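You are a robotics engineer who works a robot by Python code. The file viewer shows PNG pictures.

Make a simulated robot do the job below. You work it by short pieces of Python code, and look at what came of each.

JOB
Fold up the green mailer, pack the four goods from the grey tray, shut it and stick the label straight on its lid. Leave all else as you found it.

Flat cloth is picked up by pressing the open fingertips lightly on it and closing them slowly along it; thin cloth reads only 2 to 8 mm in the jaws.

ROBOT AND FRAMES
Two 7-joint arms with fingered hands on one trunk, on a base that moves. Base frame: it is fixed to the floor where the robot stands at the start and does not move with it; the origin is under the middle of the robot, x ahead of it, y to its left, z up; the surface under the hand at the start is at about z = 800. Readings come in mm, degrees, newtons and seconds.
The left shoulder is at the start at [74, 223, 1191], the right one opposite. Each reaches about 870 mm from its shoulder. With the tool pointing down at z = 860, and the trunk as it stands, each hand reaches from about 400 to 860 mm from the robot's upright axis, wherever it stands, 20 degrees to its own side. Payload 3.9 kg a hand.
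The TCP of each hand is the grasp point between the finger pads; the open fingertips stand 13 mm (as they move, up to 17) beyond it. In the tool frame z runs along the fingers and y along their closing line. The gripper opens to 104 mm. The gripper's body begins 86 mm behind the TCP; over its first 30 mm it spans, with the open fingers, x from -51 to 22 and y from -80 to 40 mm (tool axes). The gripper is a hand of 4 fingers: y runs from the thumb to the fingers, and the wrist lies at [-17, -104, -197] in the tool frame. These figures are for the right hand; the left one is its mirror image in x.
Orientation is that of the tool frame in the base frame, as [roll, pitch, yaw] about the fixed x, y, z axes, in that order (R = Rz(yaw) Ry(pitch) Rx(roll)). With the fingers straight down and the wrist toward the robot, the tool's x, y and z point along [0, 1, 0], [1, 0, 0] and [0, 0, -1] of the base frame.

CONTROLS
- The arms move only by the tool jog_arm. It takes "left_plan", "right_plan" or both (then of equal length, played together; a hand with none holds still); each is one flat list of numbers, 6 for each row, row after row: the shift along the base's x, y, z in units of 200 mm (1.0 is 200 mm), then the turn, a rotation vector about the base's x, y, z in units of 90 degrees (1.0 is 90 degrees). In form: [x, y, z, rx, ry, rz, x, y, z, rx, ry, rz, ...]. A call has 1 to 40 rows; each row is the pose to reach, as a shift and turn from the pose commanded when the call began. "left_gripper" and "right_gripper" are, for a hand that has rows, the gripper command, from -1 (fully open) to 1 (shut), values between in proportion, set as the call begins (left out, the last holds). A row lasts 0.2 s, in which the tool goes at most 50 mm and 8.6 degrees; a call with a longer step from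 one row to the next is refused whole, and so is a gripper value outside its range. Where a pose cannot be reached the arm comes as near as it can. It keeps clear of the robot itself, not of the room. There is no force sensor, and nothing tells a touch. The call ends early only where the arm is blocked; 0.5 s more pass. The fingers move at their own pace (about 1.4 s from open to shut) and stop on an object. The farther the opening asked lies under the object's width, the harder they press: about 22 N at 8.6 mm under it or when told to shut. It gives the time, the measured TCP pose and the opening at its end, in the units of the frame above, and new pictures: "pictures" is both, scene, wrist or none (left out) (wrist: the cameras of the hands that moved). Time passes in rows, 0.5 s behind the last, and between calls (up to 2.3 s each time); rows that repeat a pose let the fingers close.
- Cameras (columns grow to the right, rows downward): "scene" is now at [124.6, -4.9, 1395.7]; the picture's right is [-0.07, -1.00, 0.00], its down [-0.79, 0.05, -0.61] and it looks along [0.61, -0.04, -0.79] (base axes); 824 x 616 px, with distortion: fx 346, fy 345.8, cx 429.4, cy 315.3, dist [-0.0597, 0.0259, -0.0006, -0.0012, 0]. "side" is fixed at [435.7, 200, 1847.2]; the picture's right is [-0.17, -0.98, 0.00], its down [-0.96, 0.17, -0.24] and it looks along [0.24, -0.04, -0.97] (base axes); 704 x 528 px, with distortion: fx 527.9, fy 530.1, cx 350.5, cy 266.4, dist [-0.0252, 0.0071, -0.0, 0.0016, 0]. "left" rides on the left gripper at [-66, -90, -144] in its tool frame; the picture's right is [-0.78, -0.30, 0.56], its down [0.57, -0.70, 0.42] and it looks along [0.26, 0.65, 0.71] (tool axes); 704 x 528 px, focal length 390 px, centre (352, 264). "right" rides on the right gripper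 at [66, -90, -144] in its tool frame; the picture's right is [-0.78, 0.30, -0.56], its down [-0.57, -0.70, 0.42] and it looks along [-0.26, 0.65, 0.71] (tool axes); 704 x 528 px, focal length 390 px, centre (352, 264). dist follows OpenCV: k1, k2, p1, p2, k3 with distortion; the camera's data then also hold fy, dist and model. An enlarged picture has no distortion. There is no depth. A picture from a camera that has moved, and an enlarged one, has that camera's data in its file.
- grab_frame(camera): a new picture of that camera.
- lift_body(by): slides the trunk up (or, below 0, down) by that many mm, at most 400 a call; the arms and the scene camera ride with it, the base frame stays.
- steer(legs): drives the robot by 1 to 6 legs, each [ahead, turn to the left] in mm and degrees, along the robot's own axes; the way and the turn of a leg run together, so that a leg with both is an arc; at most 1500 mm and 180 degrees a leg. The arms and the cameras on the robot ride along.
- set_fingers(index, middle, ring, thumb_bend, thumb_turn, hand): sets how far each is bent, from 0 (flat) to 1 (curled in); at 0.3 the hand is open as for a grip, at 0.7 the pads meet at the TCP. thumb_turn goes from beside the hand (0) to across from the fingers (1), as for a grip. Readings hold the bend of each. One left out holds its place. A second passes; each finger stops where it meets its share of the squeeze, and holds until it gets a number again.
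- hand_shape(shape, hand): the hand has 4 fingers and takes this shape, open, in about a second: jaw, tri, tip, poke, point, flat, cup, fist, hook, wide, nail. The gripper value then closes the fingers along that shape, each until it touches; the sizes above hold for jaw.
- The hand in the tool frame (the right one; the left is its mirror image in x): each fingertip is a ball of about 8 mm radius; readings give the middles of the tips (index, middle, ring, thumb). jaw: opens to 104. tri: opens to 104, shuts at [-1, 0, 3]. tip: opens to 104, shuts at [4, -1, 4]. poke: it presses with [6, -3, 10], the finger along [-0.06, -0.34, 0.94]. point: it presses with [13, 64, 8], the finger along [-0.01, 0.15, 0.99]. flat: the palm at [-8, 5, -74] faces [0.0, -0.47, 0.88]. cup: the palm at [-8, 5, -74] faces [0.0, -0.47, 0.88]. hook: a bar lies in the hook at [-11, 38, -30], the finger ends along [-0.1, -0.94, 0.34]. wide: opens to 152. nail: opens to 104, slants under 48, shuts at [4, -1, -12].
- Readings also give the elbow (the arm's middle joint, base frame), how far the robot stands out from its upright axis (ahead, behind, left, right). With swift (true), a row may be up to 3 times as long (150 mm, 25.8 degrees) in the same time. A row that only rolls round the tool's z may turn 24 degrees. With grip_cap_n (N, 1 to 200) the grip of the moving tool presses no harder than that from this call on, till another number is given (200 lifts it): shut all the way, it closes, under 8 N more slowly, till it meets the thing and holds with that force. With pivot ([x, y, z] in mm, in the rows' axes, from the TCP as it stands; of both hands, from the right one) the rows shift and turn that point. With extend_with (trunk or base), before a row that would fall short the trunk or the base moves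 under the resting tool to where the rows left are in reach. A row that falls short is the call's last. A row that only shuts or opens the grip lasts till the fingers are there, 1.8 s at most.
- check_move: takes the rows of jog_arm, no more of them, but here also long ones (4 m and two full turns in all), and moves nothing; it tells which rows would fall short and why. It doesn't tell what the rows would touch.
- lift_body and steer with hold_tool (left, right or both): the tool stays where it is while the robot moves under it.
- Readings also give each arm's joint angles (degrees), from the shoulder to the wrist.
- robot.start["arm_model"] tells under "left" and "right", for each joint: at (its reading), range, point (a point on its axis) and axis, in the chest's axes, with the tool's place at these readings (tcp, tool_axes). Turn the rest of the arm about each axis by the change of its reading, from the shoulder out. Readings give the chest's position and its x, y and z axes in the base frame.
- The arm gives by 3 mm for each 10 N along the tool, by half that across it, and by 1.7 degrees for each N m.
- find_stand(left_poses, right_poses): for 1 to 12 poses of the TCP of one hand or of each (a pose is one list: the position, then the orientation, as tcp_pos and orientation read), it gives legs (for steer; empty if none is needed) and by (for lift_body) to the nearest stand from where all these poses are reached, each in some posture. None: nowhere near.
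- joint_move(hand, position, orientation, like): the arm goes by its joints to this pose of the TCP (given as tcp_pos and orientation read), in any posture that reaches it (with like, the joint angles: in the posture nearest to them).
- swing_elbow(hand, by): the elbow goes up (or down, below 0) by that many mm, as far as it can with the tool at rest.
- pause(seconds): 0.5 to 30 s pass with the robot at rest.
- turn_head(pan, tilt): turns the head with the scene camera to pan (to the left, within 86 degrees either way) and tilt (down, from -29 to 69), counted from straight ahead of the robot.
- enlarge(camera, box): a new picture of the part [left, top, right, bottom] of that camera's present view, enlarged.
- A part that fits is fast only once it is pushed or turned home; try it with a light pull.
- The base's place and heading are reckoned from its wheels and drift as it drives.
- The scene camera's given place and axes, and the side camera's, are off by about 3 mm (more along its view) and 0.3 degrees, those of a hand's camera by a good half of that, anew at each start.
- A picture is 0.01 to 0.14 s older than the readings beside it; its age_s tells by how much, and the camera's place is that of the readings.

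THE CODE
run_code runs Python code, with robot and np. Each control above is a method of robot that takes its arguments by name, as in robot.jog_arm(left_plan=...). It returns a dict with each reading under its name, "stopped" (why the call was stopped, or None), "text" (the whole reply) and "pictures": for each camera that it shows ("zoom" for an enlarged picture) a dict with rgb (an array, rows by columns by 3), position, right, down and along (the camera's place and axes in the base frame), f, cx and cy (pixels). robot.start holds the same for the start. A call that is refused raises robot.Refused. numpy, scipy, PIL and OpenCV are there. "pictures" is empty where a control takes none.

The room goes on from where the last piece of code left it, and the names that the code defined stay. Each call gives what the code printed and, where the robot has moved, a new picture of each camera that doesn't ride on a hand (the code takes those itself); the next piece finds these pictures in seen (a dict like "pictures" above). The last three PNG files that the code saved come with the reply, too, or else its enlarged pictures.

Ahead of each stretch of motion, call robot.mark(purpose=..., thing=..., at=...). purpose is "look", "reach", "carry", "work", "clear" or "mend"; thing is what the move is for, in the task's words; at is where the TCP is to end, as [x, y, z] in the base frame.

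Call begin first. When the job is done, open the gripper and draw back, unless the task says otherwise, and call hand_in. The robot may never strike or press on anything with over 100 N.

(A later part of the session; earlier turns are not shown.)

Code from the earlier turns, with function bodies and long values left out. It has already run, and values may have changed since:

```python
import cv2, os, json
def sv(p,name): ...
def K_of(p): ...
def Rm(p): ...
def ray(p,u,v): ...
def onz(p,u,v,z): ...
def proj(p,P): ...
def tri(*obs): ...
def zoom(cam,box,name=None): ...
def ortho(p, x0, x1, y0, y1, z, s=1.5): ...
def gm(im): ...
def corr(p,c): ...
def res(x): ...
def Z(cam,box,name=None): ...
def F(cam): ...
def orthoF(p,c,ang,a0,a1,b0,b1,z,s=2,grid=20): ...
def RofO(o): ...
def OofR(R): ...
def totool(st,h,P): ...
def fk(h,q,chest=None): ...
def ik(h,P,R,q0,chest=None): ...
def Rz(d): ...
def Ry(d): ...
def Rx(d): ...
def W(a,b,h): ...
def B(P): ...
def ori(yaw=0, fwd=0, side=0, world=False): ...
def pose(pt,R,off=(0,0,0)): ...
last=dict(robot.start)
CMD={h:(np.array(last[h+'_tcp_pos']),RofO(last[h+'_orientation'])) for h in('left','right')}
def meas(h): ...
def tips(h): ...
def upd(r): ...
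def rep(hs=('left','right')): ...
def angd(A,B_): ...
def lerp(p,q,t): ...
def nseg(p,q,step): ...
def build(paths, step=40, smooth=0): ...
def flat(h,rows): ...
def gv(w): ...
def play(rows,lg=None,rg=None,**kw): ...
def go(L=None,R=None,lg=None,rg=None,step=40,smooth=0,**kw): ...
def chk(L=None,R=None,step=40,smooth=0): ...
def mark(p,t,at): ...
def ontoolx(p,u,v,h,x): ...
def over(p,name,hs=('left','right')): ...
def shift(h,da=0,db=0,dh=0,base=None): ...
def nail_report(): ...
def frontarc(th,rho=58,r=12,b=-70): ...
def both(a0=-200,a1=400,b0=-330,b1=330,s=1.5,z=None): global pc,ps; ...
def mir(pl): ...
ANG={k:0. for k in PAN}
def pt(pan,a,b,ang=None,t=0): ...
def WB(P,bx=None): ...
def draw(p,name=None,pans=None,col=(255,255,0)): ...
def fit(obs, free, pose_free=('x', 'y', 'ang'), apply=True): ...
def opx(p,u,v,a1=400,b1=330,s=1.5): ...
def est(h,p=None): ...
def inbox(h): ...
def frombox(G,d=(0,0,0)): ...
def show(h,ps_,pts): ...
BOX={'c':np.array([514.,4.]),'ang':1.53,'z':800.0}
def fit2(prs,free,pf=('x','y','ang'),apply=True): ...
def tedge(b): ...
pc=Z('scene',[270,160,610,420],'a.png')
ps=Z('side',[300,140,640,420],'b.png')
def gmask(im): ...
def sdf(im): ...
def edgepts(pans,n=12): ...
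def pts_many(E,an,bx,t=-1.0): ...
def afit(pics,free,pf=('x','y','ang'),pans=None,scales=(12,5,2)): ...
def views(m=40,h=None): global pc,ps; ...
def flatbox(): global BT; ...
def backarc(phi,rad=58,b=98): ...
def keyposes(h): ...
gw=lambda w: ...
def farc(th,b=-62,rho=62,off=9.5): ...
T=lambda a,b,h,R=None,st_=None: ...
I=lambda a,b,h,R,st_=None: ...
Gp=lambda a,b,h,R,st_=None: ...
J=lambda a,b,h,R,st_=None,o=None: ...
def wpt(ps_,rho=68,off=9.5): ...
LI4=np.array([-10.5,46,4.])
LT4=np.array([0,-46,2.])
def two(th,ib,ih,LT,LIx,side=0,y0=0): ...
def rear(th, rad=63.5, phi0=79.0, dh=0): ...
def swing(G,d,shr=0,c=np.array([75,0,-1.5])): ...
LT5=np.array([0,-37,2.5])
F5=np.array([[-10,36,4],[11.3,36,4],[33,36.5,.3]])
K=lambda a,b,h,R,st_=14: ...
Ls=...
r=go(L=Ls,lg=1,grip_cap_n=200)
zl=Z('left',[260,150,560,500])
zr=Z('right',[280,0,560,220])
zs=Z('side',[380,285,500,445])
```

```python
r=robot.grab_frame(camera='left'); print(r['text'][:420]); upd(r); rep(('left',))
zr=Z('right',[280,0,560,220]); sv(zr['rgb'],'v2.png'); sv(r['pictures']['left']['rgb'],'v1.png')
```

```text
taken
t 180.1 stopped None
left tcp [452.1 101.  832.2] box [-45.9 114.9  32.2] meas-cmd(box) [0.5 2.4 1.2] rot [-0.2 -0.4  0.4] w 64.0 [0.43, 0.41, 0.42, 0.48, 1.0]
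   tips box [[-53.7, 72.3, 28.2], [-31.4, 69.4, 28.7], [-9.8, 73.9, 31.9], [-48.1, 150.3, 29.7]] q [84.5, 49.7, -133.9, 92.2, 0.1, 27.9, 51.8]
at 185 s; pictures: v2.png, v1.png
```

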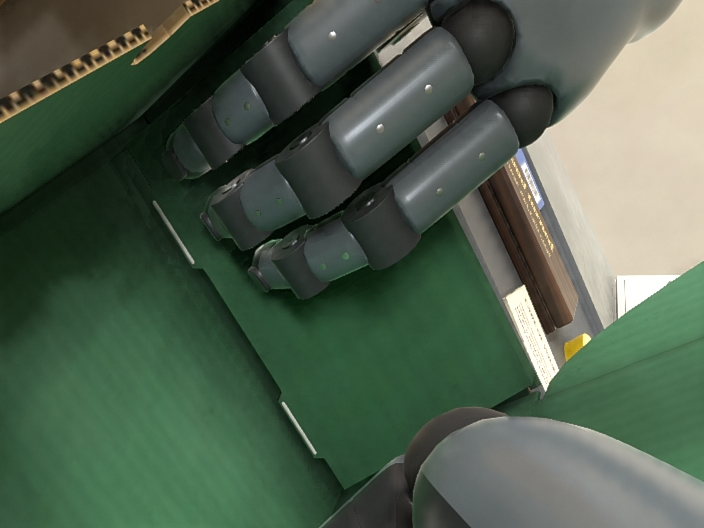

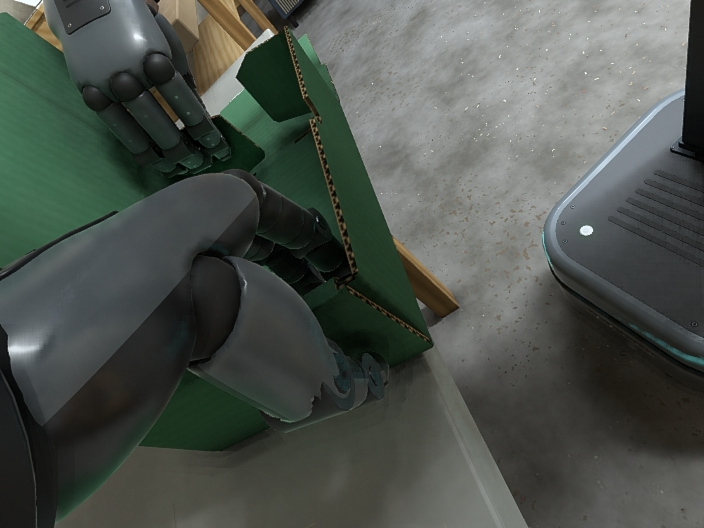

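```python
r=go(L=[CMD['left']],lg=1); rep(); print(last['left_fingertips'])
zl=Z('left',[260,150,560,500]); zr=Z('right',[280,0,560,220]); zs=Z('side',[380,285,500,445])
sv(zl['rgb'],'v1.png'); sv(zr['rgb'],'v2.png'); sv(draw(zs),'v3.png')
```

```text
t 186.1 stopped None
left tcp [448.8 101.1 832.9] box [-49.1 114.   32.9] meas-cmd(box) [-2.6  1.5  1.9] rot [-0.2 -0.4  0.5] w 28.2 [0.58, 0.55, 0.54, 0.63, 1.0]
   tips box [[-56.4, 89.2, 29.2], [-35.5, 88.0, 30.9], [-14.9, 88.3, 33.7], [-49.3, 124.6, 31.6]] q [84.7, 49.9, -134.0, 92.9, 0.0, 27.4, 52.0]
right tcp [ 451.4 -139.3  845.2] box [  30.8 -112.8   45.2] meas-cmd(box) [0.3 0.  0.9] rot [ 0.1 -0.5  0.2] w 1.1 [0.71, 0.71, 0.71, 0.68, 1.0]
   tips box [[23.8, -108.2, 40.6], [41.8, -107.7, 46.0], [60.2, -107.8, 54.3], [32.2, -122.3, 43.5]] q [53.4, 71.7, -90.8, 105.0, -100.1, 13.2, 143.7]
[[-9.3, 24.1, 3.7], [11.4, 27.0, 2.1], [32.0, 28.3, -0.5], [0.6, -10.6, 1.3]]
at 187 s; pictures: scene, side, v1.png, v2.png, v3.png
```

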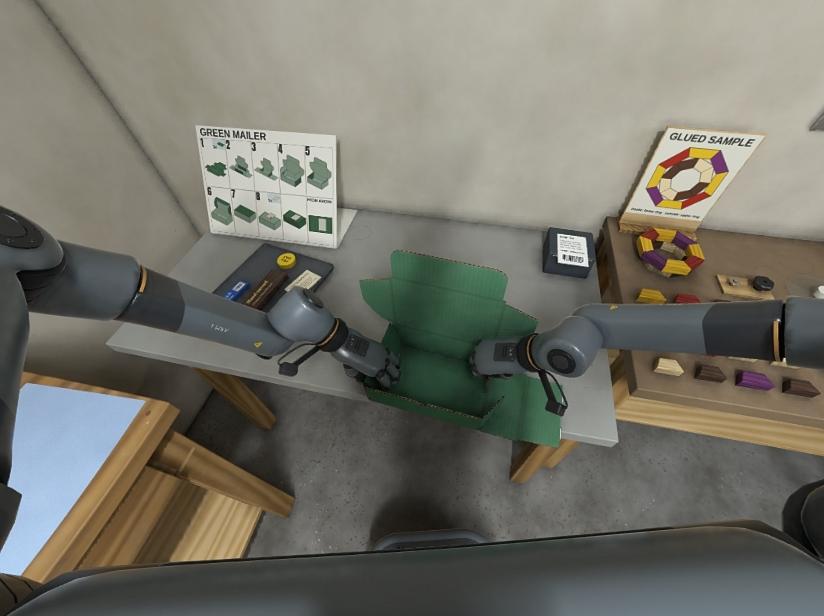

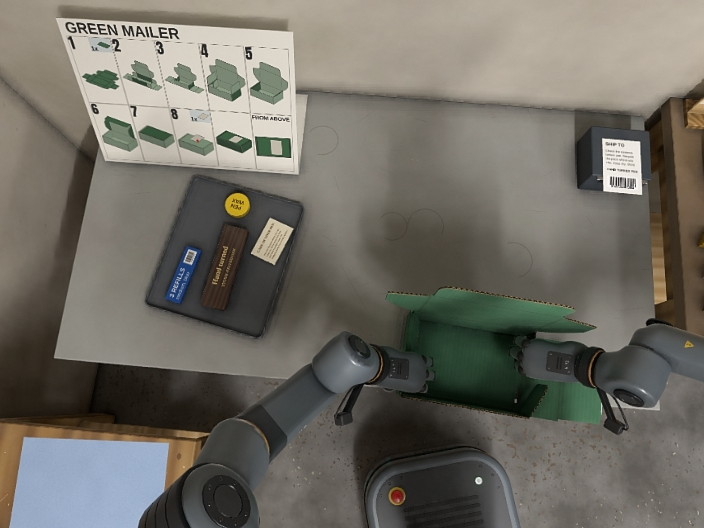

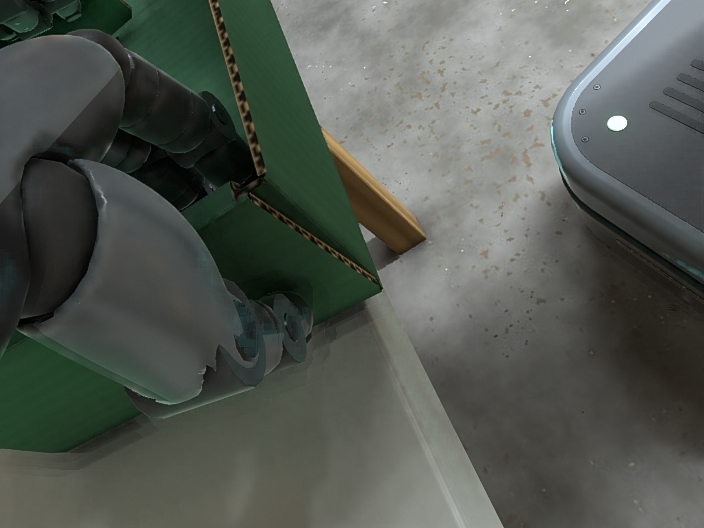

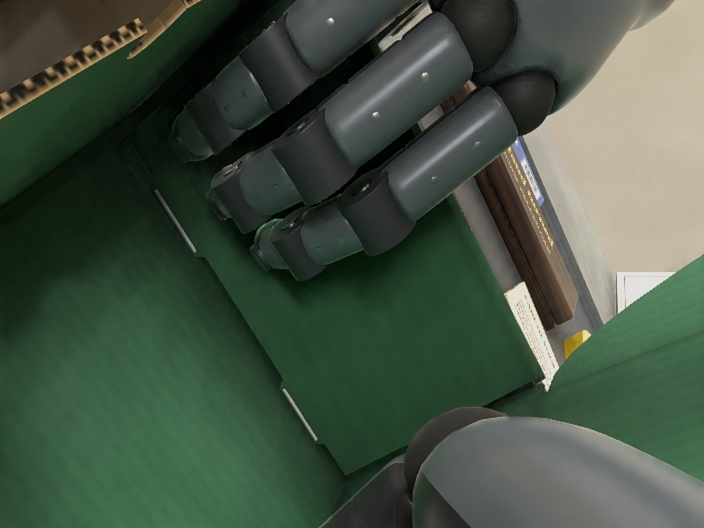

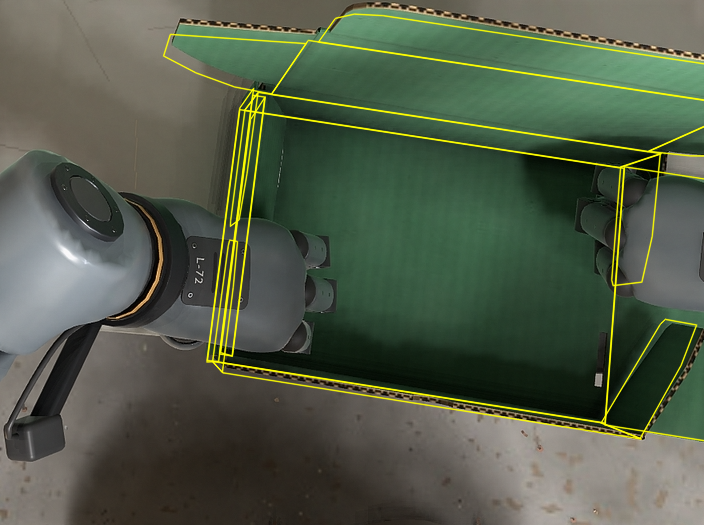

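```python
views(60); afit([ps,pc],['back','lid'],pf=('x','y','ang','roll','z'),pans=['back','lid','tuck','wL','wR','oR','iR'])
zr2=Z('right',[280,0,560,220]); zl2=Z('left',[330,240,500,420])
ANG.update(sL=84,iL=84)
sv(draw(zr2),'v2.png'); sv(draw(zl2),'v1.png'); z3=Z('scene',[355,310,445,410]); sv(z3['rgb'],'v3.png')
```

```text
afit [459.6 -31. ] {'ang': -19.3, 'z': 802.6, 'pitch': 0.0, 'roll': 0.7} {'back': 92.7, 'lid': -1.5} inliers 0.83
at 188 s; pictures: v2.png, v1.png, v3.png
```

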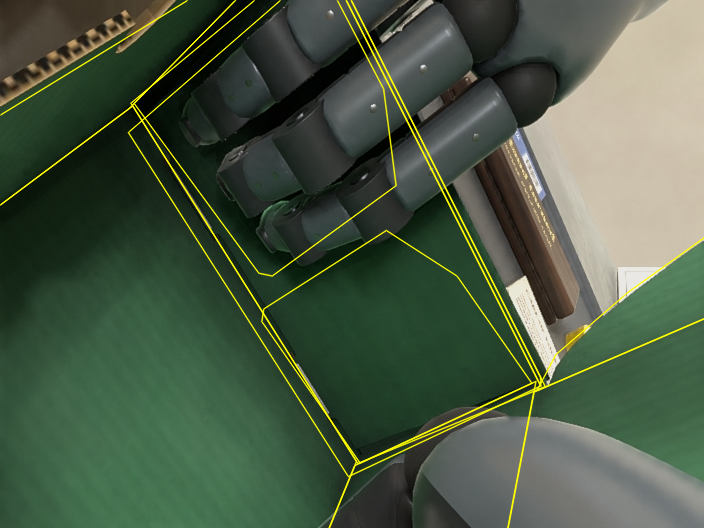

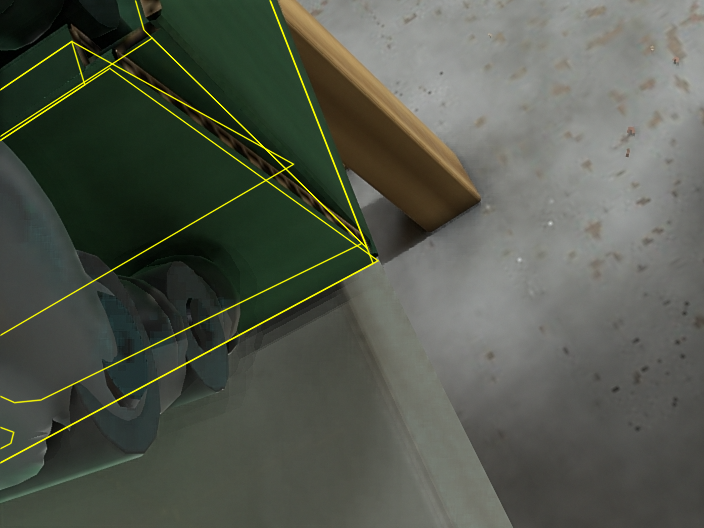

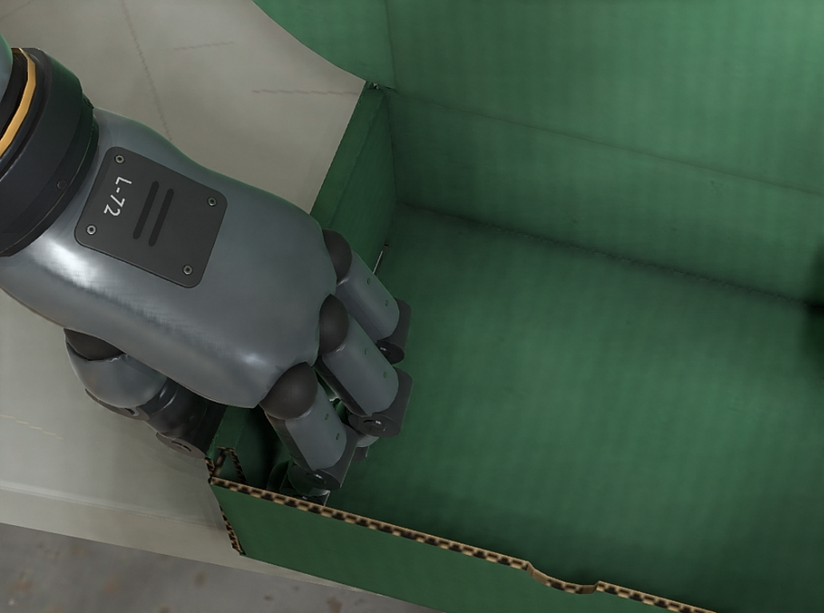

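```python
a=Z('left',[300,235,400,310]); b=Z('right',[360,110,460,200]); c=Z('scene',[362,365,402,405]); d=Z('scene',[380,315,420,355])
sv(a['rgb'],'v1.png'); sv(b['rgb'],'v2.png'); sv(np.hstack([c['rgb'],d['rgb']]),'v3.png')
```

```text
at 188 s; pictures: v1.png, v2.png, v3.png
```

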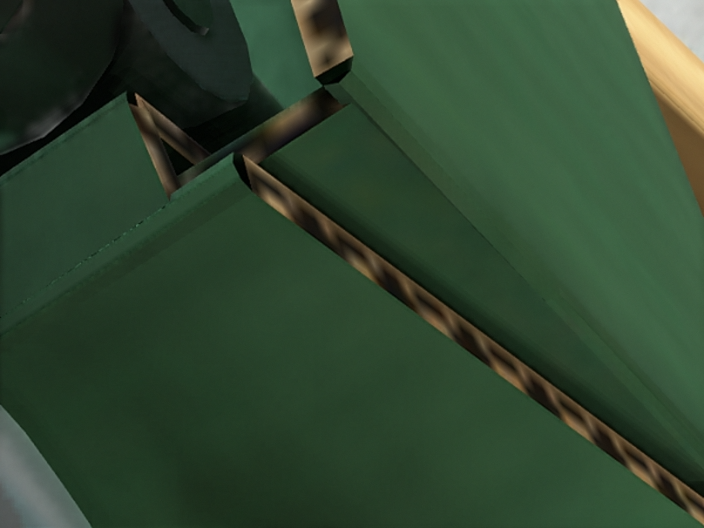

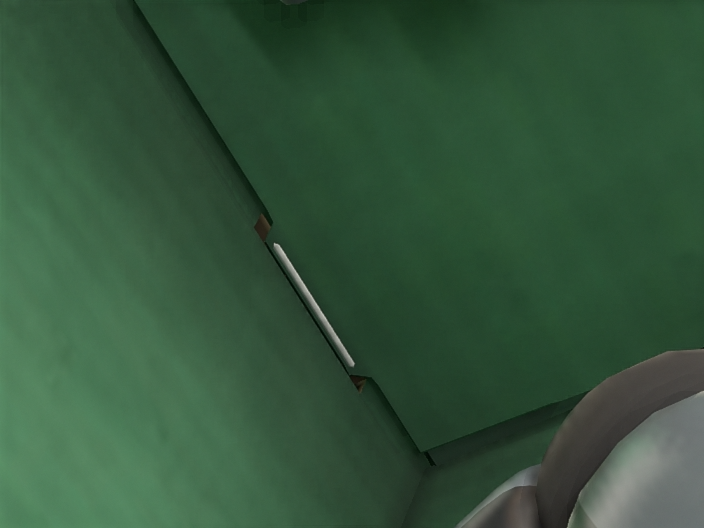

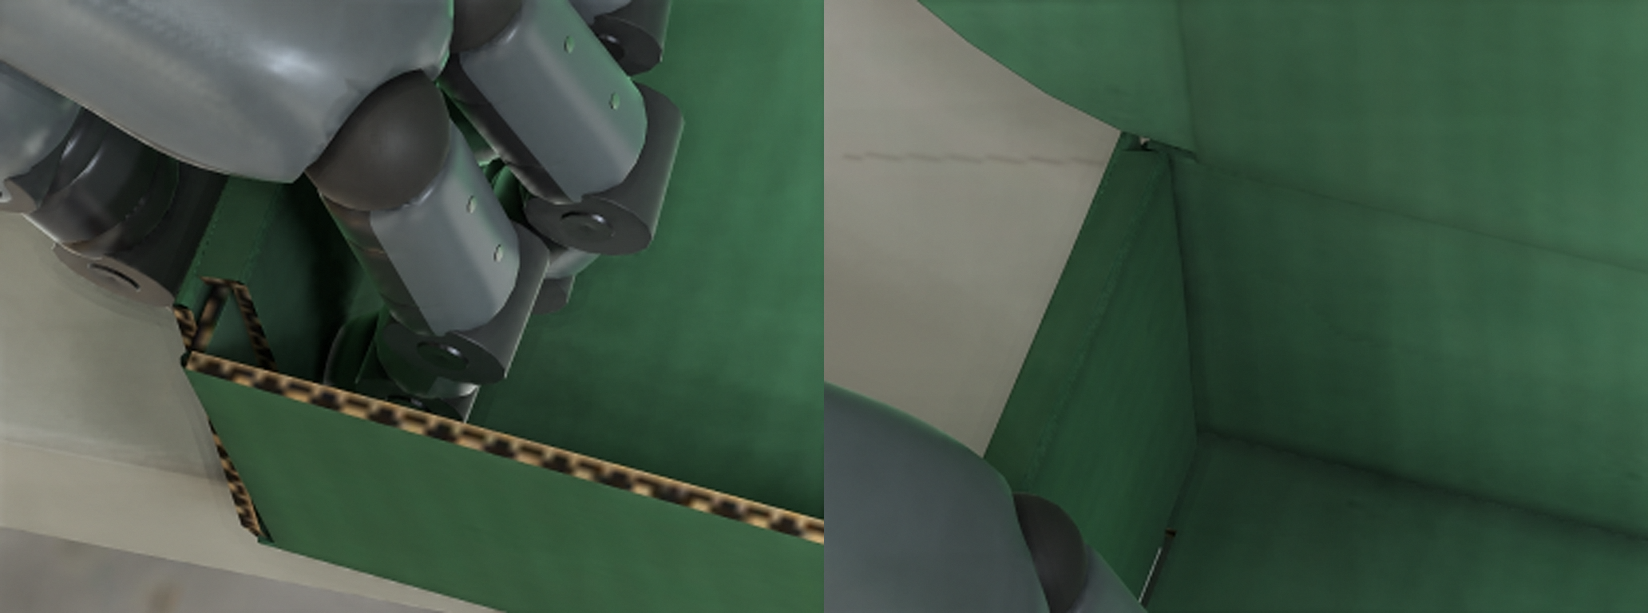

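```python
flatbox()
G=inbox('left'); print(G[0])
p1=pose(W(G[0][0]-1,G[0][1],G[0][2]-13),Rz(BOX['ang'])@Rx(5)@G[1])
print(B(p1[0]+p1[1]@[0,20,0])-B(p1[0]))
mark('work','green mailer left inner wall',p1[0])
r=go(L=[p1],step=5); rep(); print([l for l in r['text'].split('\n') if 'click' in l or 'sound' in l])
a=Z('left',[300,215,400,290]); b=Z('right',[360,110,460,200]); c=Z('scene',[362,365,402,405]); d=Z('scene',[380,315,420,355])
sv(a['rgb'],'v1.png'); sv(b['rgb'],'v2.png'); sv(np.hstack([c['rgb'],d['rgb']]),'v3.png')
```

```text
[-51.13520554 119.70052273  31.        ]
[  1.59556798 -19.86038902  -1.73755889]
t 188.9 stopped None
left tcp [449.6  99.6 826.8] box [-52.5 120.   26.8] meas-cmd(box) [-0.4  0.3  8.8] rot [-0.4 -0.4  0.7] w 17.8 [0.66, 0.64, 0.61, 0.76, 1.0]
   tips box [[-59.3, 104.8, 23.3], [-39.2, 103.4, 23.2], [-20.1, 103.2, 26.3], [-52.8, 123.7, 27.3]] q [87.3, 46.8, -136.7, 93.5, -1.1, 23.1, 55.4]
right tcp [ 452.2 -141.6  844.4] box [  29.5 -106.9   44.4] meas-cmd(box) [ 1.8 -1.9  0.1] rot [ 0.  -0.4  0.1] w 0.7 [0.71, 0.72, 0.72, 0.68, 1.0]
   tips box [[22.4, -102.4, 39.8], [41.1, -102.6, 45.6], [56.6, -104.4, 53.3], [29.6, -117.1, 41.9]] q [53.2, 71.5, -90.8, 104.7, -100.3, 13.1, 143.9]
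[]
at 189 s; pictures: scene, side, v1.png, v2.png, v3.png
```

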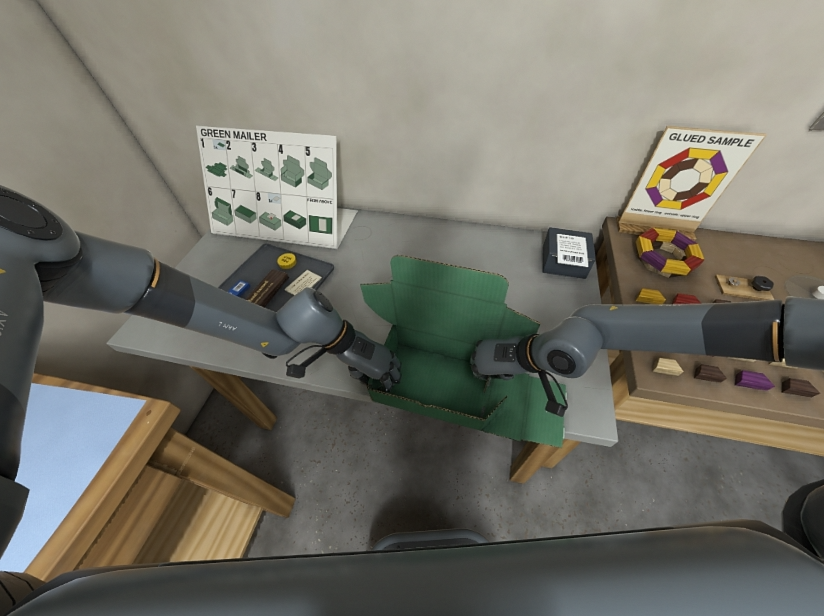

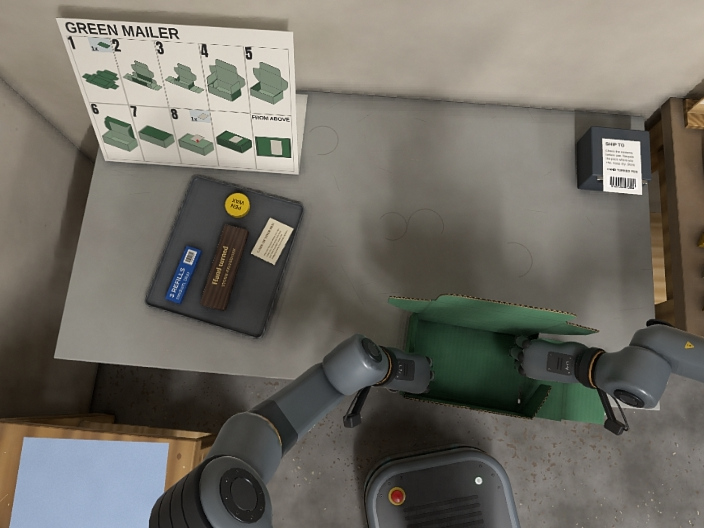

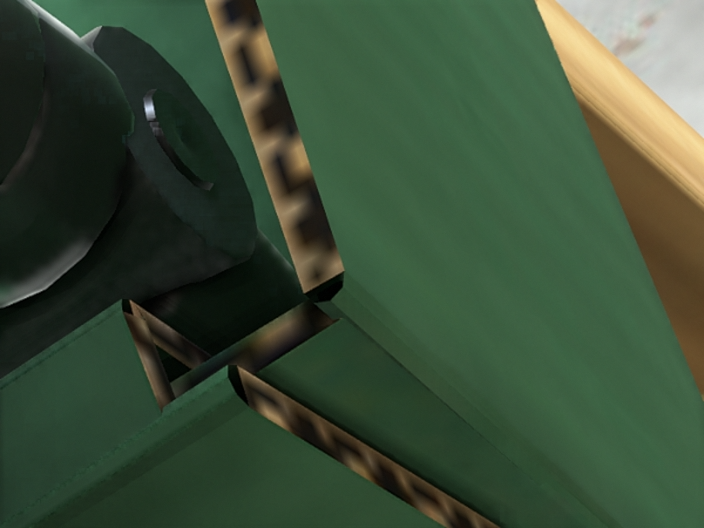

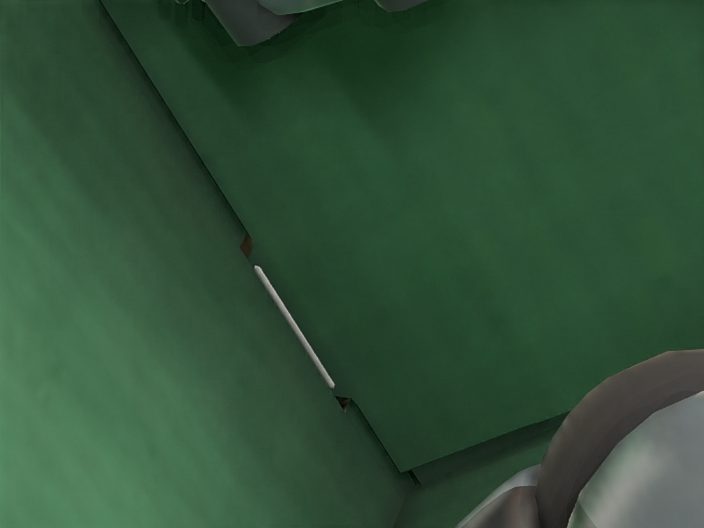

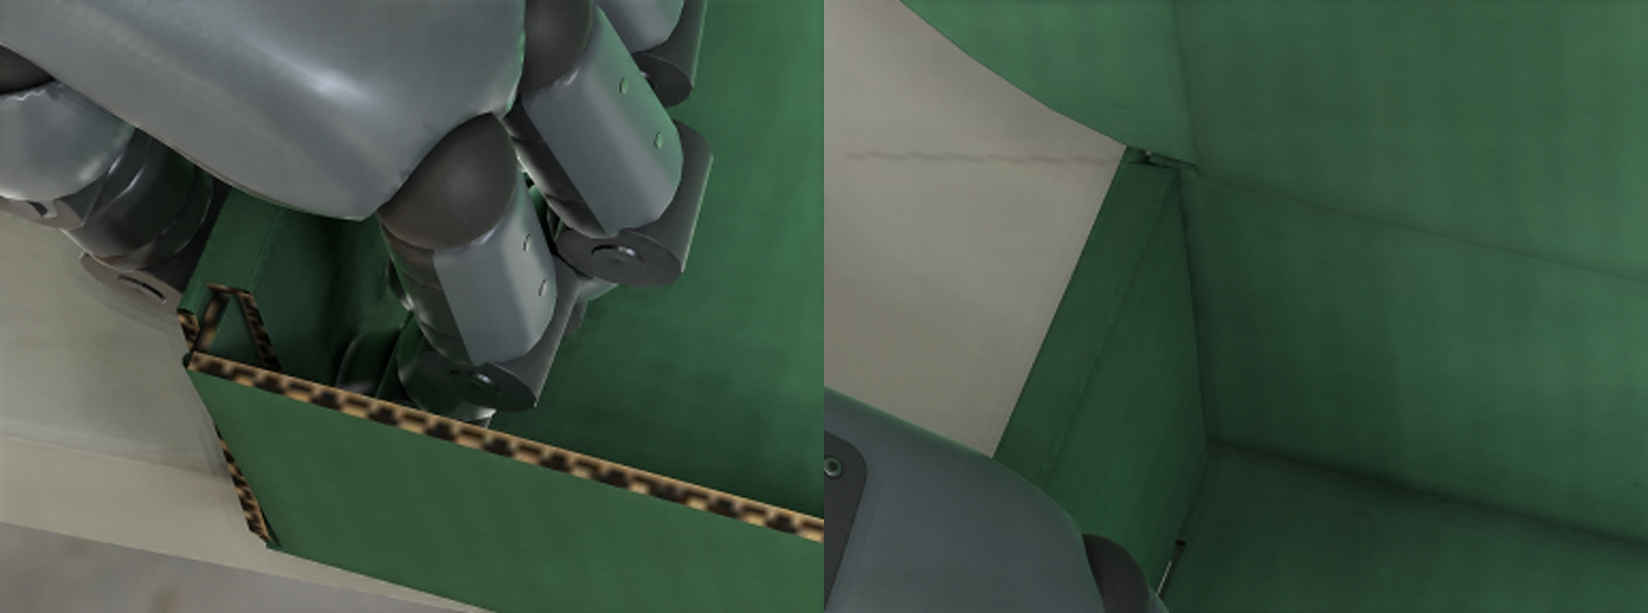

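```python
views(60); afit([ps,pc],['back','lid'],pans=['back','lid','tuck','wL','wR','oR','iR']); ANG.update(sL=70,iL=110,front=84)
print([round(float(tedge(b)),1) for b in(-270,0,115)]); rep()
RM4=np.array([-11.3,46,4.]); G=inbox('right')
Rp=[frombox(G,(-2,-6,2))+(4,),pose(W(26,-95,72),ori(90,0,-14))+(40,),pose(W(34,10,108),ori(88,0,-5),RM4)+(48,),pose(W(38,106,104),ori(88,0,-2),RM4)+(48,),pose(W(38,112,93),ori(88,0,-2),RM4)+(20,)]
chk(R=Rp+[pose(W(38,112,75),ori(88,0,-2),RM4)],smooth=1)
sv(draw(ps),'v1.png')
```

```text
afit [459.4 -31.5] {'ang': -19.5, 'z': 800.0, 'pitch': 0.0, 'roll': 0.0} {'back': 93.1, 'lid': -1.7} inliers 0.82
[-35.3, -57.5, -66.9]
t 188.9 stopped None
left tcp [449.6  99.6 826.8] box [-52.9 120.3  26.8] meas-cmd(box) [-0.4  0.3  8.8] rot [-0.4 -0.4  0.7] w 17.8 [0.66, 0.64, 0.61, 0.76, 1.0]
   tips box [[-59.6, 105.1, 23.3], [-39.5, 103.8, 23.2], [-20.5, 103.6, 26.3], [-53.2, 124.1, 27.3]] q [87.3, 46.8, -136.7, 93.5, -1.1, 23.1, 55.4]
right tcp [ 452.2 -141.6  844.4] box [  30.  -106.2   44.4] meas-cmd(box) [ 1.8 -1.9  0.1] rot [ 0.  -0.4  0.1] w 0.7 [0.71, 0.72, 0.72, 0.68, 1.0]
   tips box [[22.9, -101.8, 39.8], [41.6, -102.0, 45.6], [57.0, -103.7, 53.3], [30.1, -116.4, 41.9]] q [53.2, 71.5, -90.8, 104.7, -100.3, 13.1, 143.9]
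10 rows: every row is in reach
right fingertips at the last pose, as now bent (base frame): [[500.0, 30.0, 875.0], [516.0, 22.0, 877.0], [532.0, 13.0, 881.0], [500.0, 14.0, 877.0]]
at 189 s; pictures: scene, side, v1.png
```

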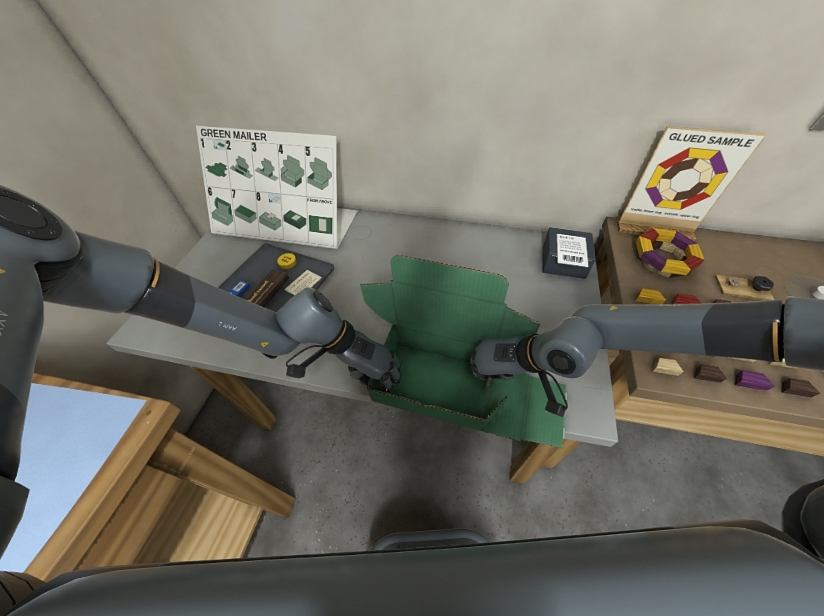

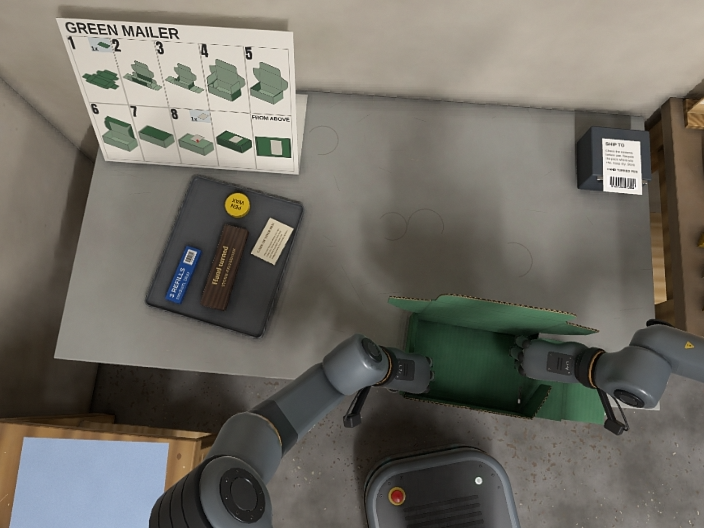

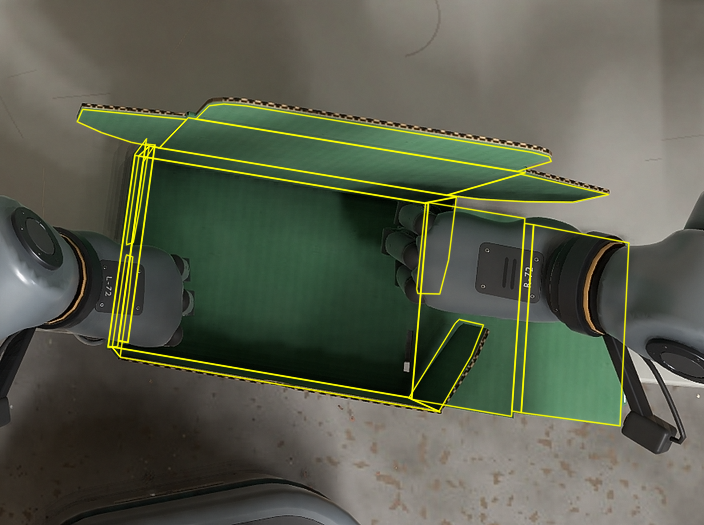

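```python
Rr=ori(78,0,-3)
Rp=[frombox(G,(-1,-4,1))+(2.5,),pose(W(22,-110,84),ori(88,0,-17))+(42,),pose(W(30,10,112),ori(82,0,-9),RM4)+(48,),pose(W(39,104,106),Rr,RM4)+(48,),pose(W(40,110,96),Rr,RM4)+(20,)]
chk(R=Rp,smooth=1)
mark('reach','green mailer left wall top',Rp[-1][0])
go(R=Rp,rg=gw(76),smooth=1)
views(60); ANG['back']=88.; afit([ps,pc],['back','lid'],pans=['back','lid','tuck','wL','wR','oR','iR']); rep()
sv(draw(ps),'v1.png'); sv(draw(F('right')),'v2.png'); sv(Z('scene',[360,305,450,400])['rgb'],'v3.png')
```

```text
8 rows: every row is in reach
right fingertips at the last pose, as now bent (base frame): [[497.0, 34.0, 896.0], [511.0, 23.0, 898.0], [525.0, 12.0, 902.0], [494.0, 18.0, 897.0]]
afit [456.9 -31.8] {'ang': -19.9, 'z': 800.0, 'pitch': 0.0, 'roll': 0.0} {'back': 88.3, 'lid': -3.0} inliers 0.67
t 191.7 stopped None
left tcp [449.6  99.3 826.4] box [-51.6 120.8  26.4] meas-cmd(box) [-0.3 -0.   8.4] rot [-0.4 -0.4  0.6] w 17.2 [0.66, 0.63, 0.61, 0.76, 1.0]
   tips box [[-58.2, 105.5, 22.9], [-38.1, 104.3, 22.8], [-18.8, 103.8, 25.6], [-51.9, 124.5, 26.9]] q [87.3, 46.8, -136.7, 93.5, -1.1, 23.1, 55.5]
right tcp [499.6  24.5 898.5] box [20.9 67.5 98.5] meas-cmd(box) [ 0.1 -1.2 -0.9] rot [ 0.  -0.4 -0. ] w 75.1 [0.41, 0.41, 0.41, 0.41, 0.99]
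   tips box [[20.0, 113.7, 93.7], [40.4, 109.4, 95.3], [63.3, 105.5, 99.0], [11.8, 21.5, 94.9]] q [34.7, 35.3, -46.6, 94.6, -127.3, 55.4, 169.0]
at 192 s; pictures: scene, side, v1.png, v2.png, v3.png
```

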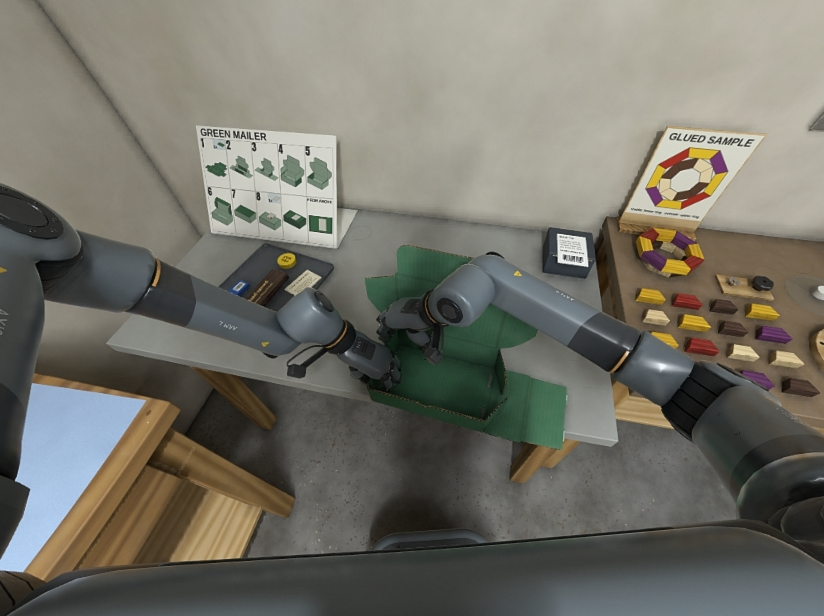

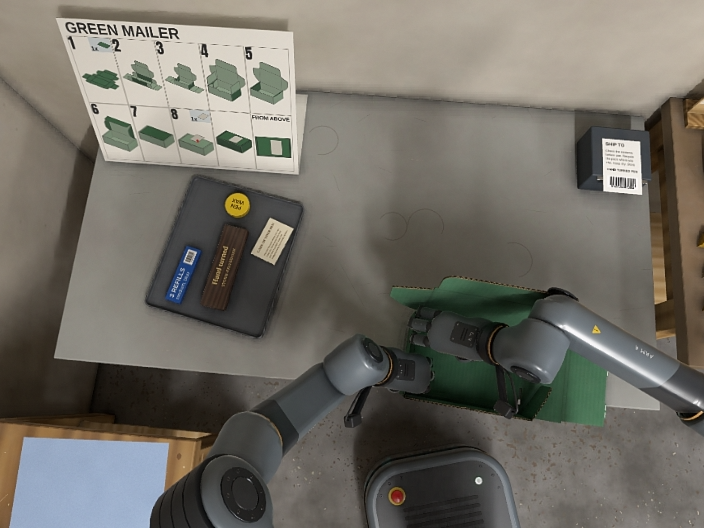

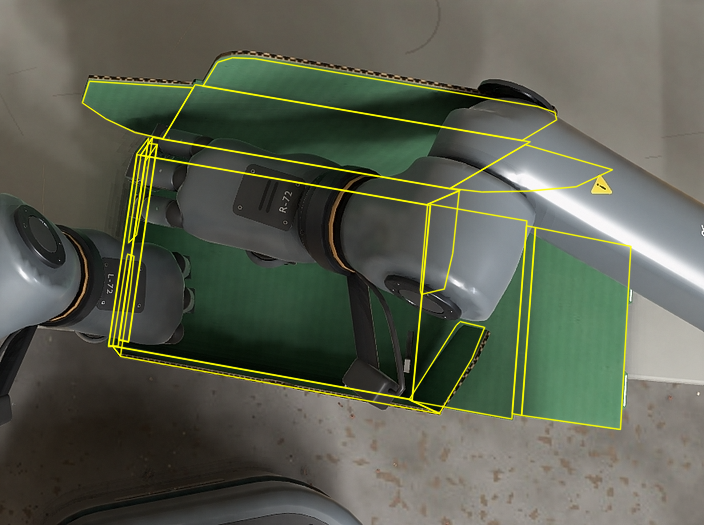

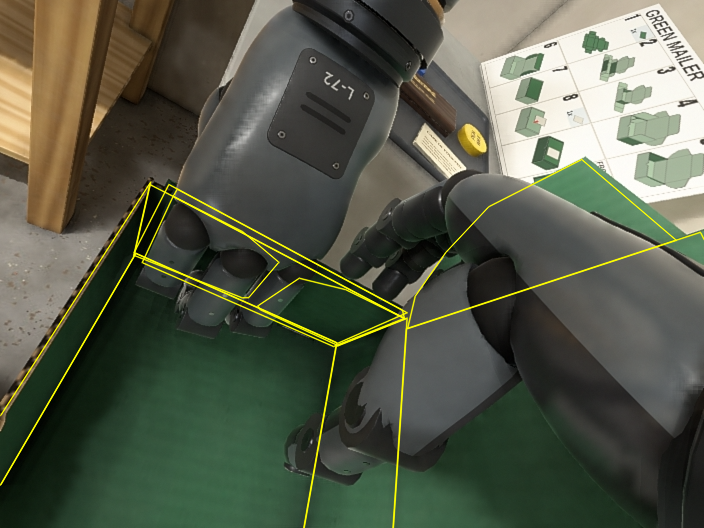

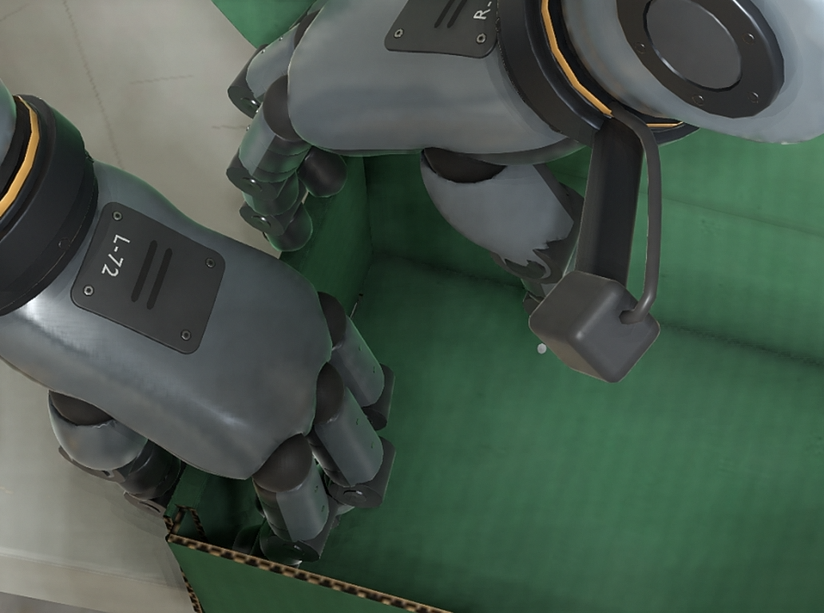

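```python
mark('work','green mailer left wall top',CMD['right'][0]+[0,0,-21])
r=go(R=[shift('right',0,1.5,-9)+(9,),shift('right',0,1.5,-21)+(6,)]); rep(); print([l for l in r['text'].split('\n') if 'lick' in l])
a=Z('left',[300,215,400,290]); b=Z('right',[250,270,370,360]); c=Z('scene',[362,365,402,405]); d=Z('scene',[380,325,420,365])
sv(a['rgb'],'v1.png'); sv(b['rgb'],'v2.png'); sv(np.hstack([c['rgb'],d['rgb']]),'v3.png')
```

```text
t 192.9 stopped None
left tcp [449.4  99.3 826.5] box [-51.8 120.7  26.5] meas-cmd(box) [-0.5 -0.1  8.5] rot [-0.4 -0.6  0.6] w 17.1 [0.66, 0.64, 0.61, 0.76, 1.0]
   tips box [[-58.4, 105.5, 22.9], [-38.3, 104.2, 23.0], [-19.0, 103.7, 25.8], [-51.3, 125.4, 27.0]] q [87.2, 46.7, -136.7, 93.3, -1.1, 23.0, 55.4]
right tcp [500.6  28.9 887.9] box [20.3 72.  87.9] meas-cmd(box) [-0.5  1.8  9.5] rot [ 1.5 -1.8  0.1] w 74.2 [0.41, 0.43, 0.41, 0.41, 0.99]
   tips box [[19.4, 118.4, 84.6], [40.1, 113.2, 88.8], [62.6, 110.0, 90.3], [11.4, 26.1, 82.7]] q [31.1, 32.9, -44.1, 93.5, -129.5, 53.8, 165.7]
[]
at 193 s; pictures: scene, side, v1.png, v2.png, v3.png
```

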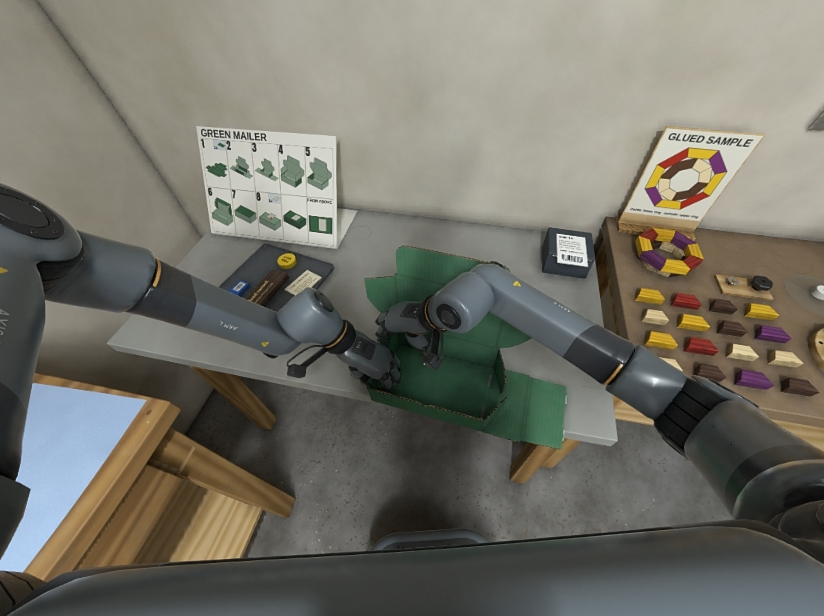

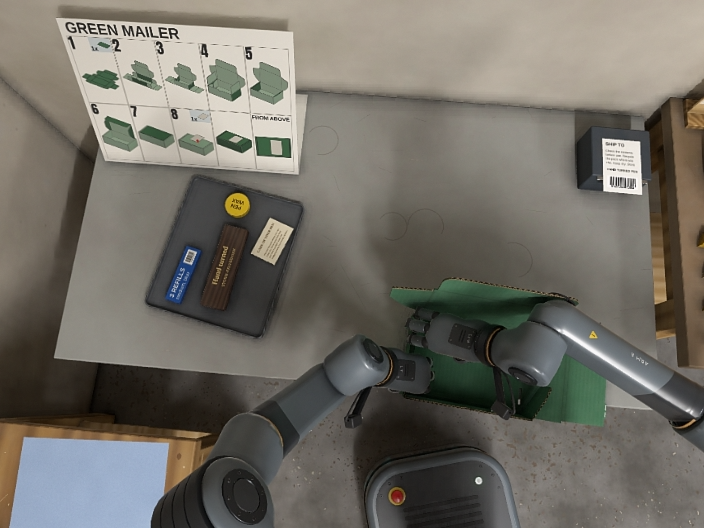

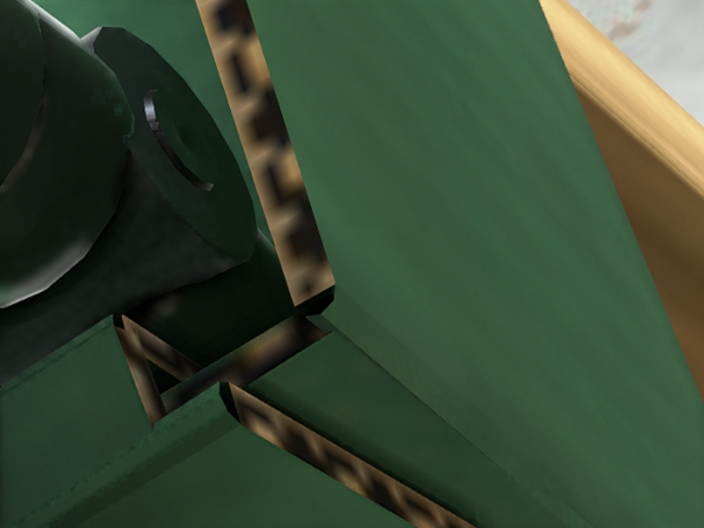

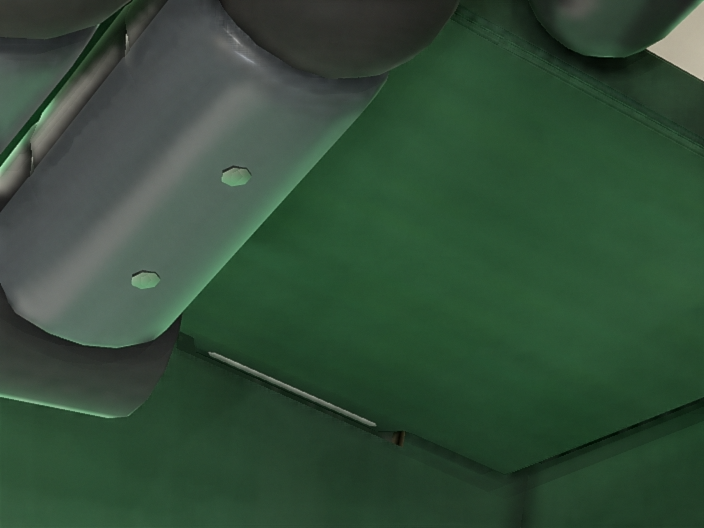

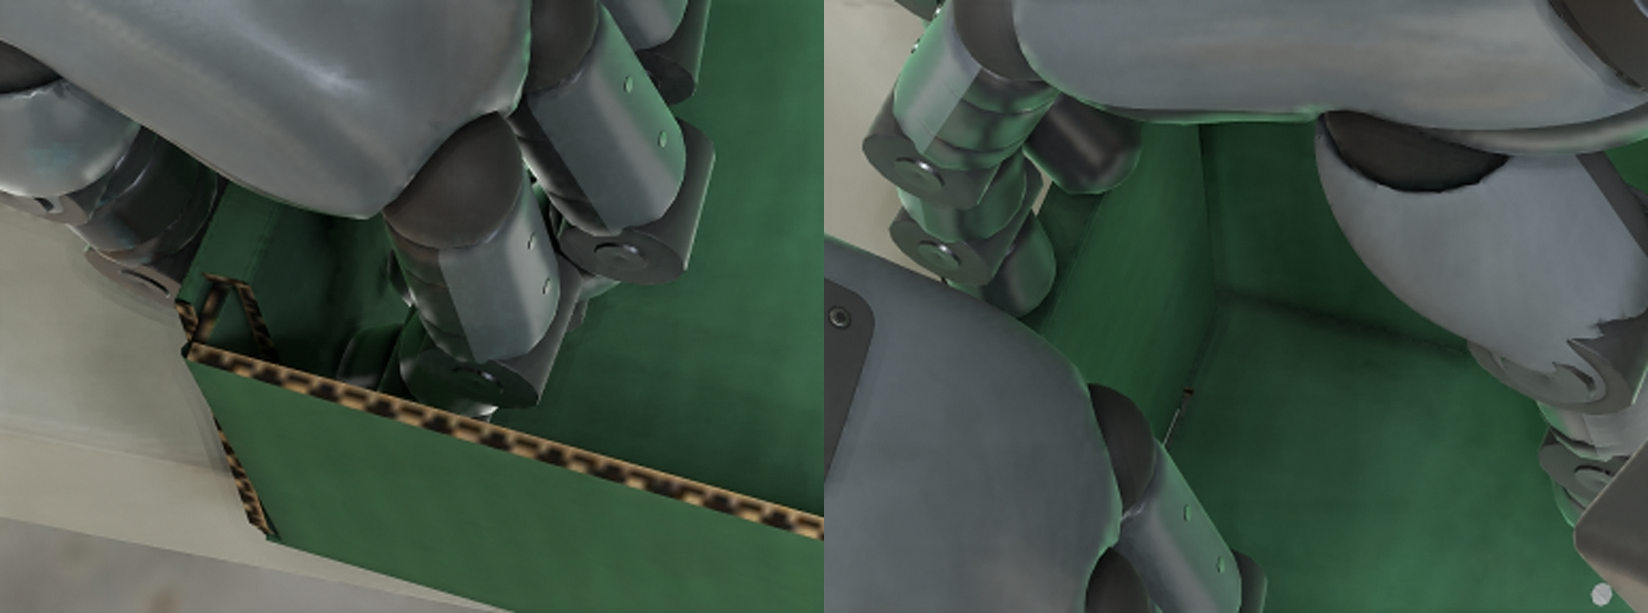

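```python
a=Z('left',[310,250,345,285]); c=Z('scene',[367,378,383,394]); b=Z('right',[275,320,335,365]); d=Z('scene',[394,346,408,360]); e=Z('side',[398,385,414,401])
sv(np.hstack([a['rgb'],cv2.copyMakeBorder(c['rgb'],0,max(0,a['rgb'].shape[0]-c['rgb'].shape[0]),0,0,0)[:a['rgb'].shape[0]]]),'v1.png'); sv(b['rgb'],'v2.png'); sv(d['rgb'],'v3.png'); print(a['rgb'].shape,c['rgb'].shape,b['rgb'].shape,d['rgb'].shape)
```

```text
(528, 704, 3) (613, 824, 3) (528, 704, 3) (613, 824, 3)
at 193 s; pictures: v1.png, v2.png, v3.png
```

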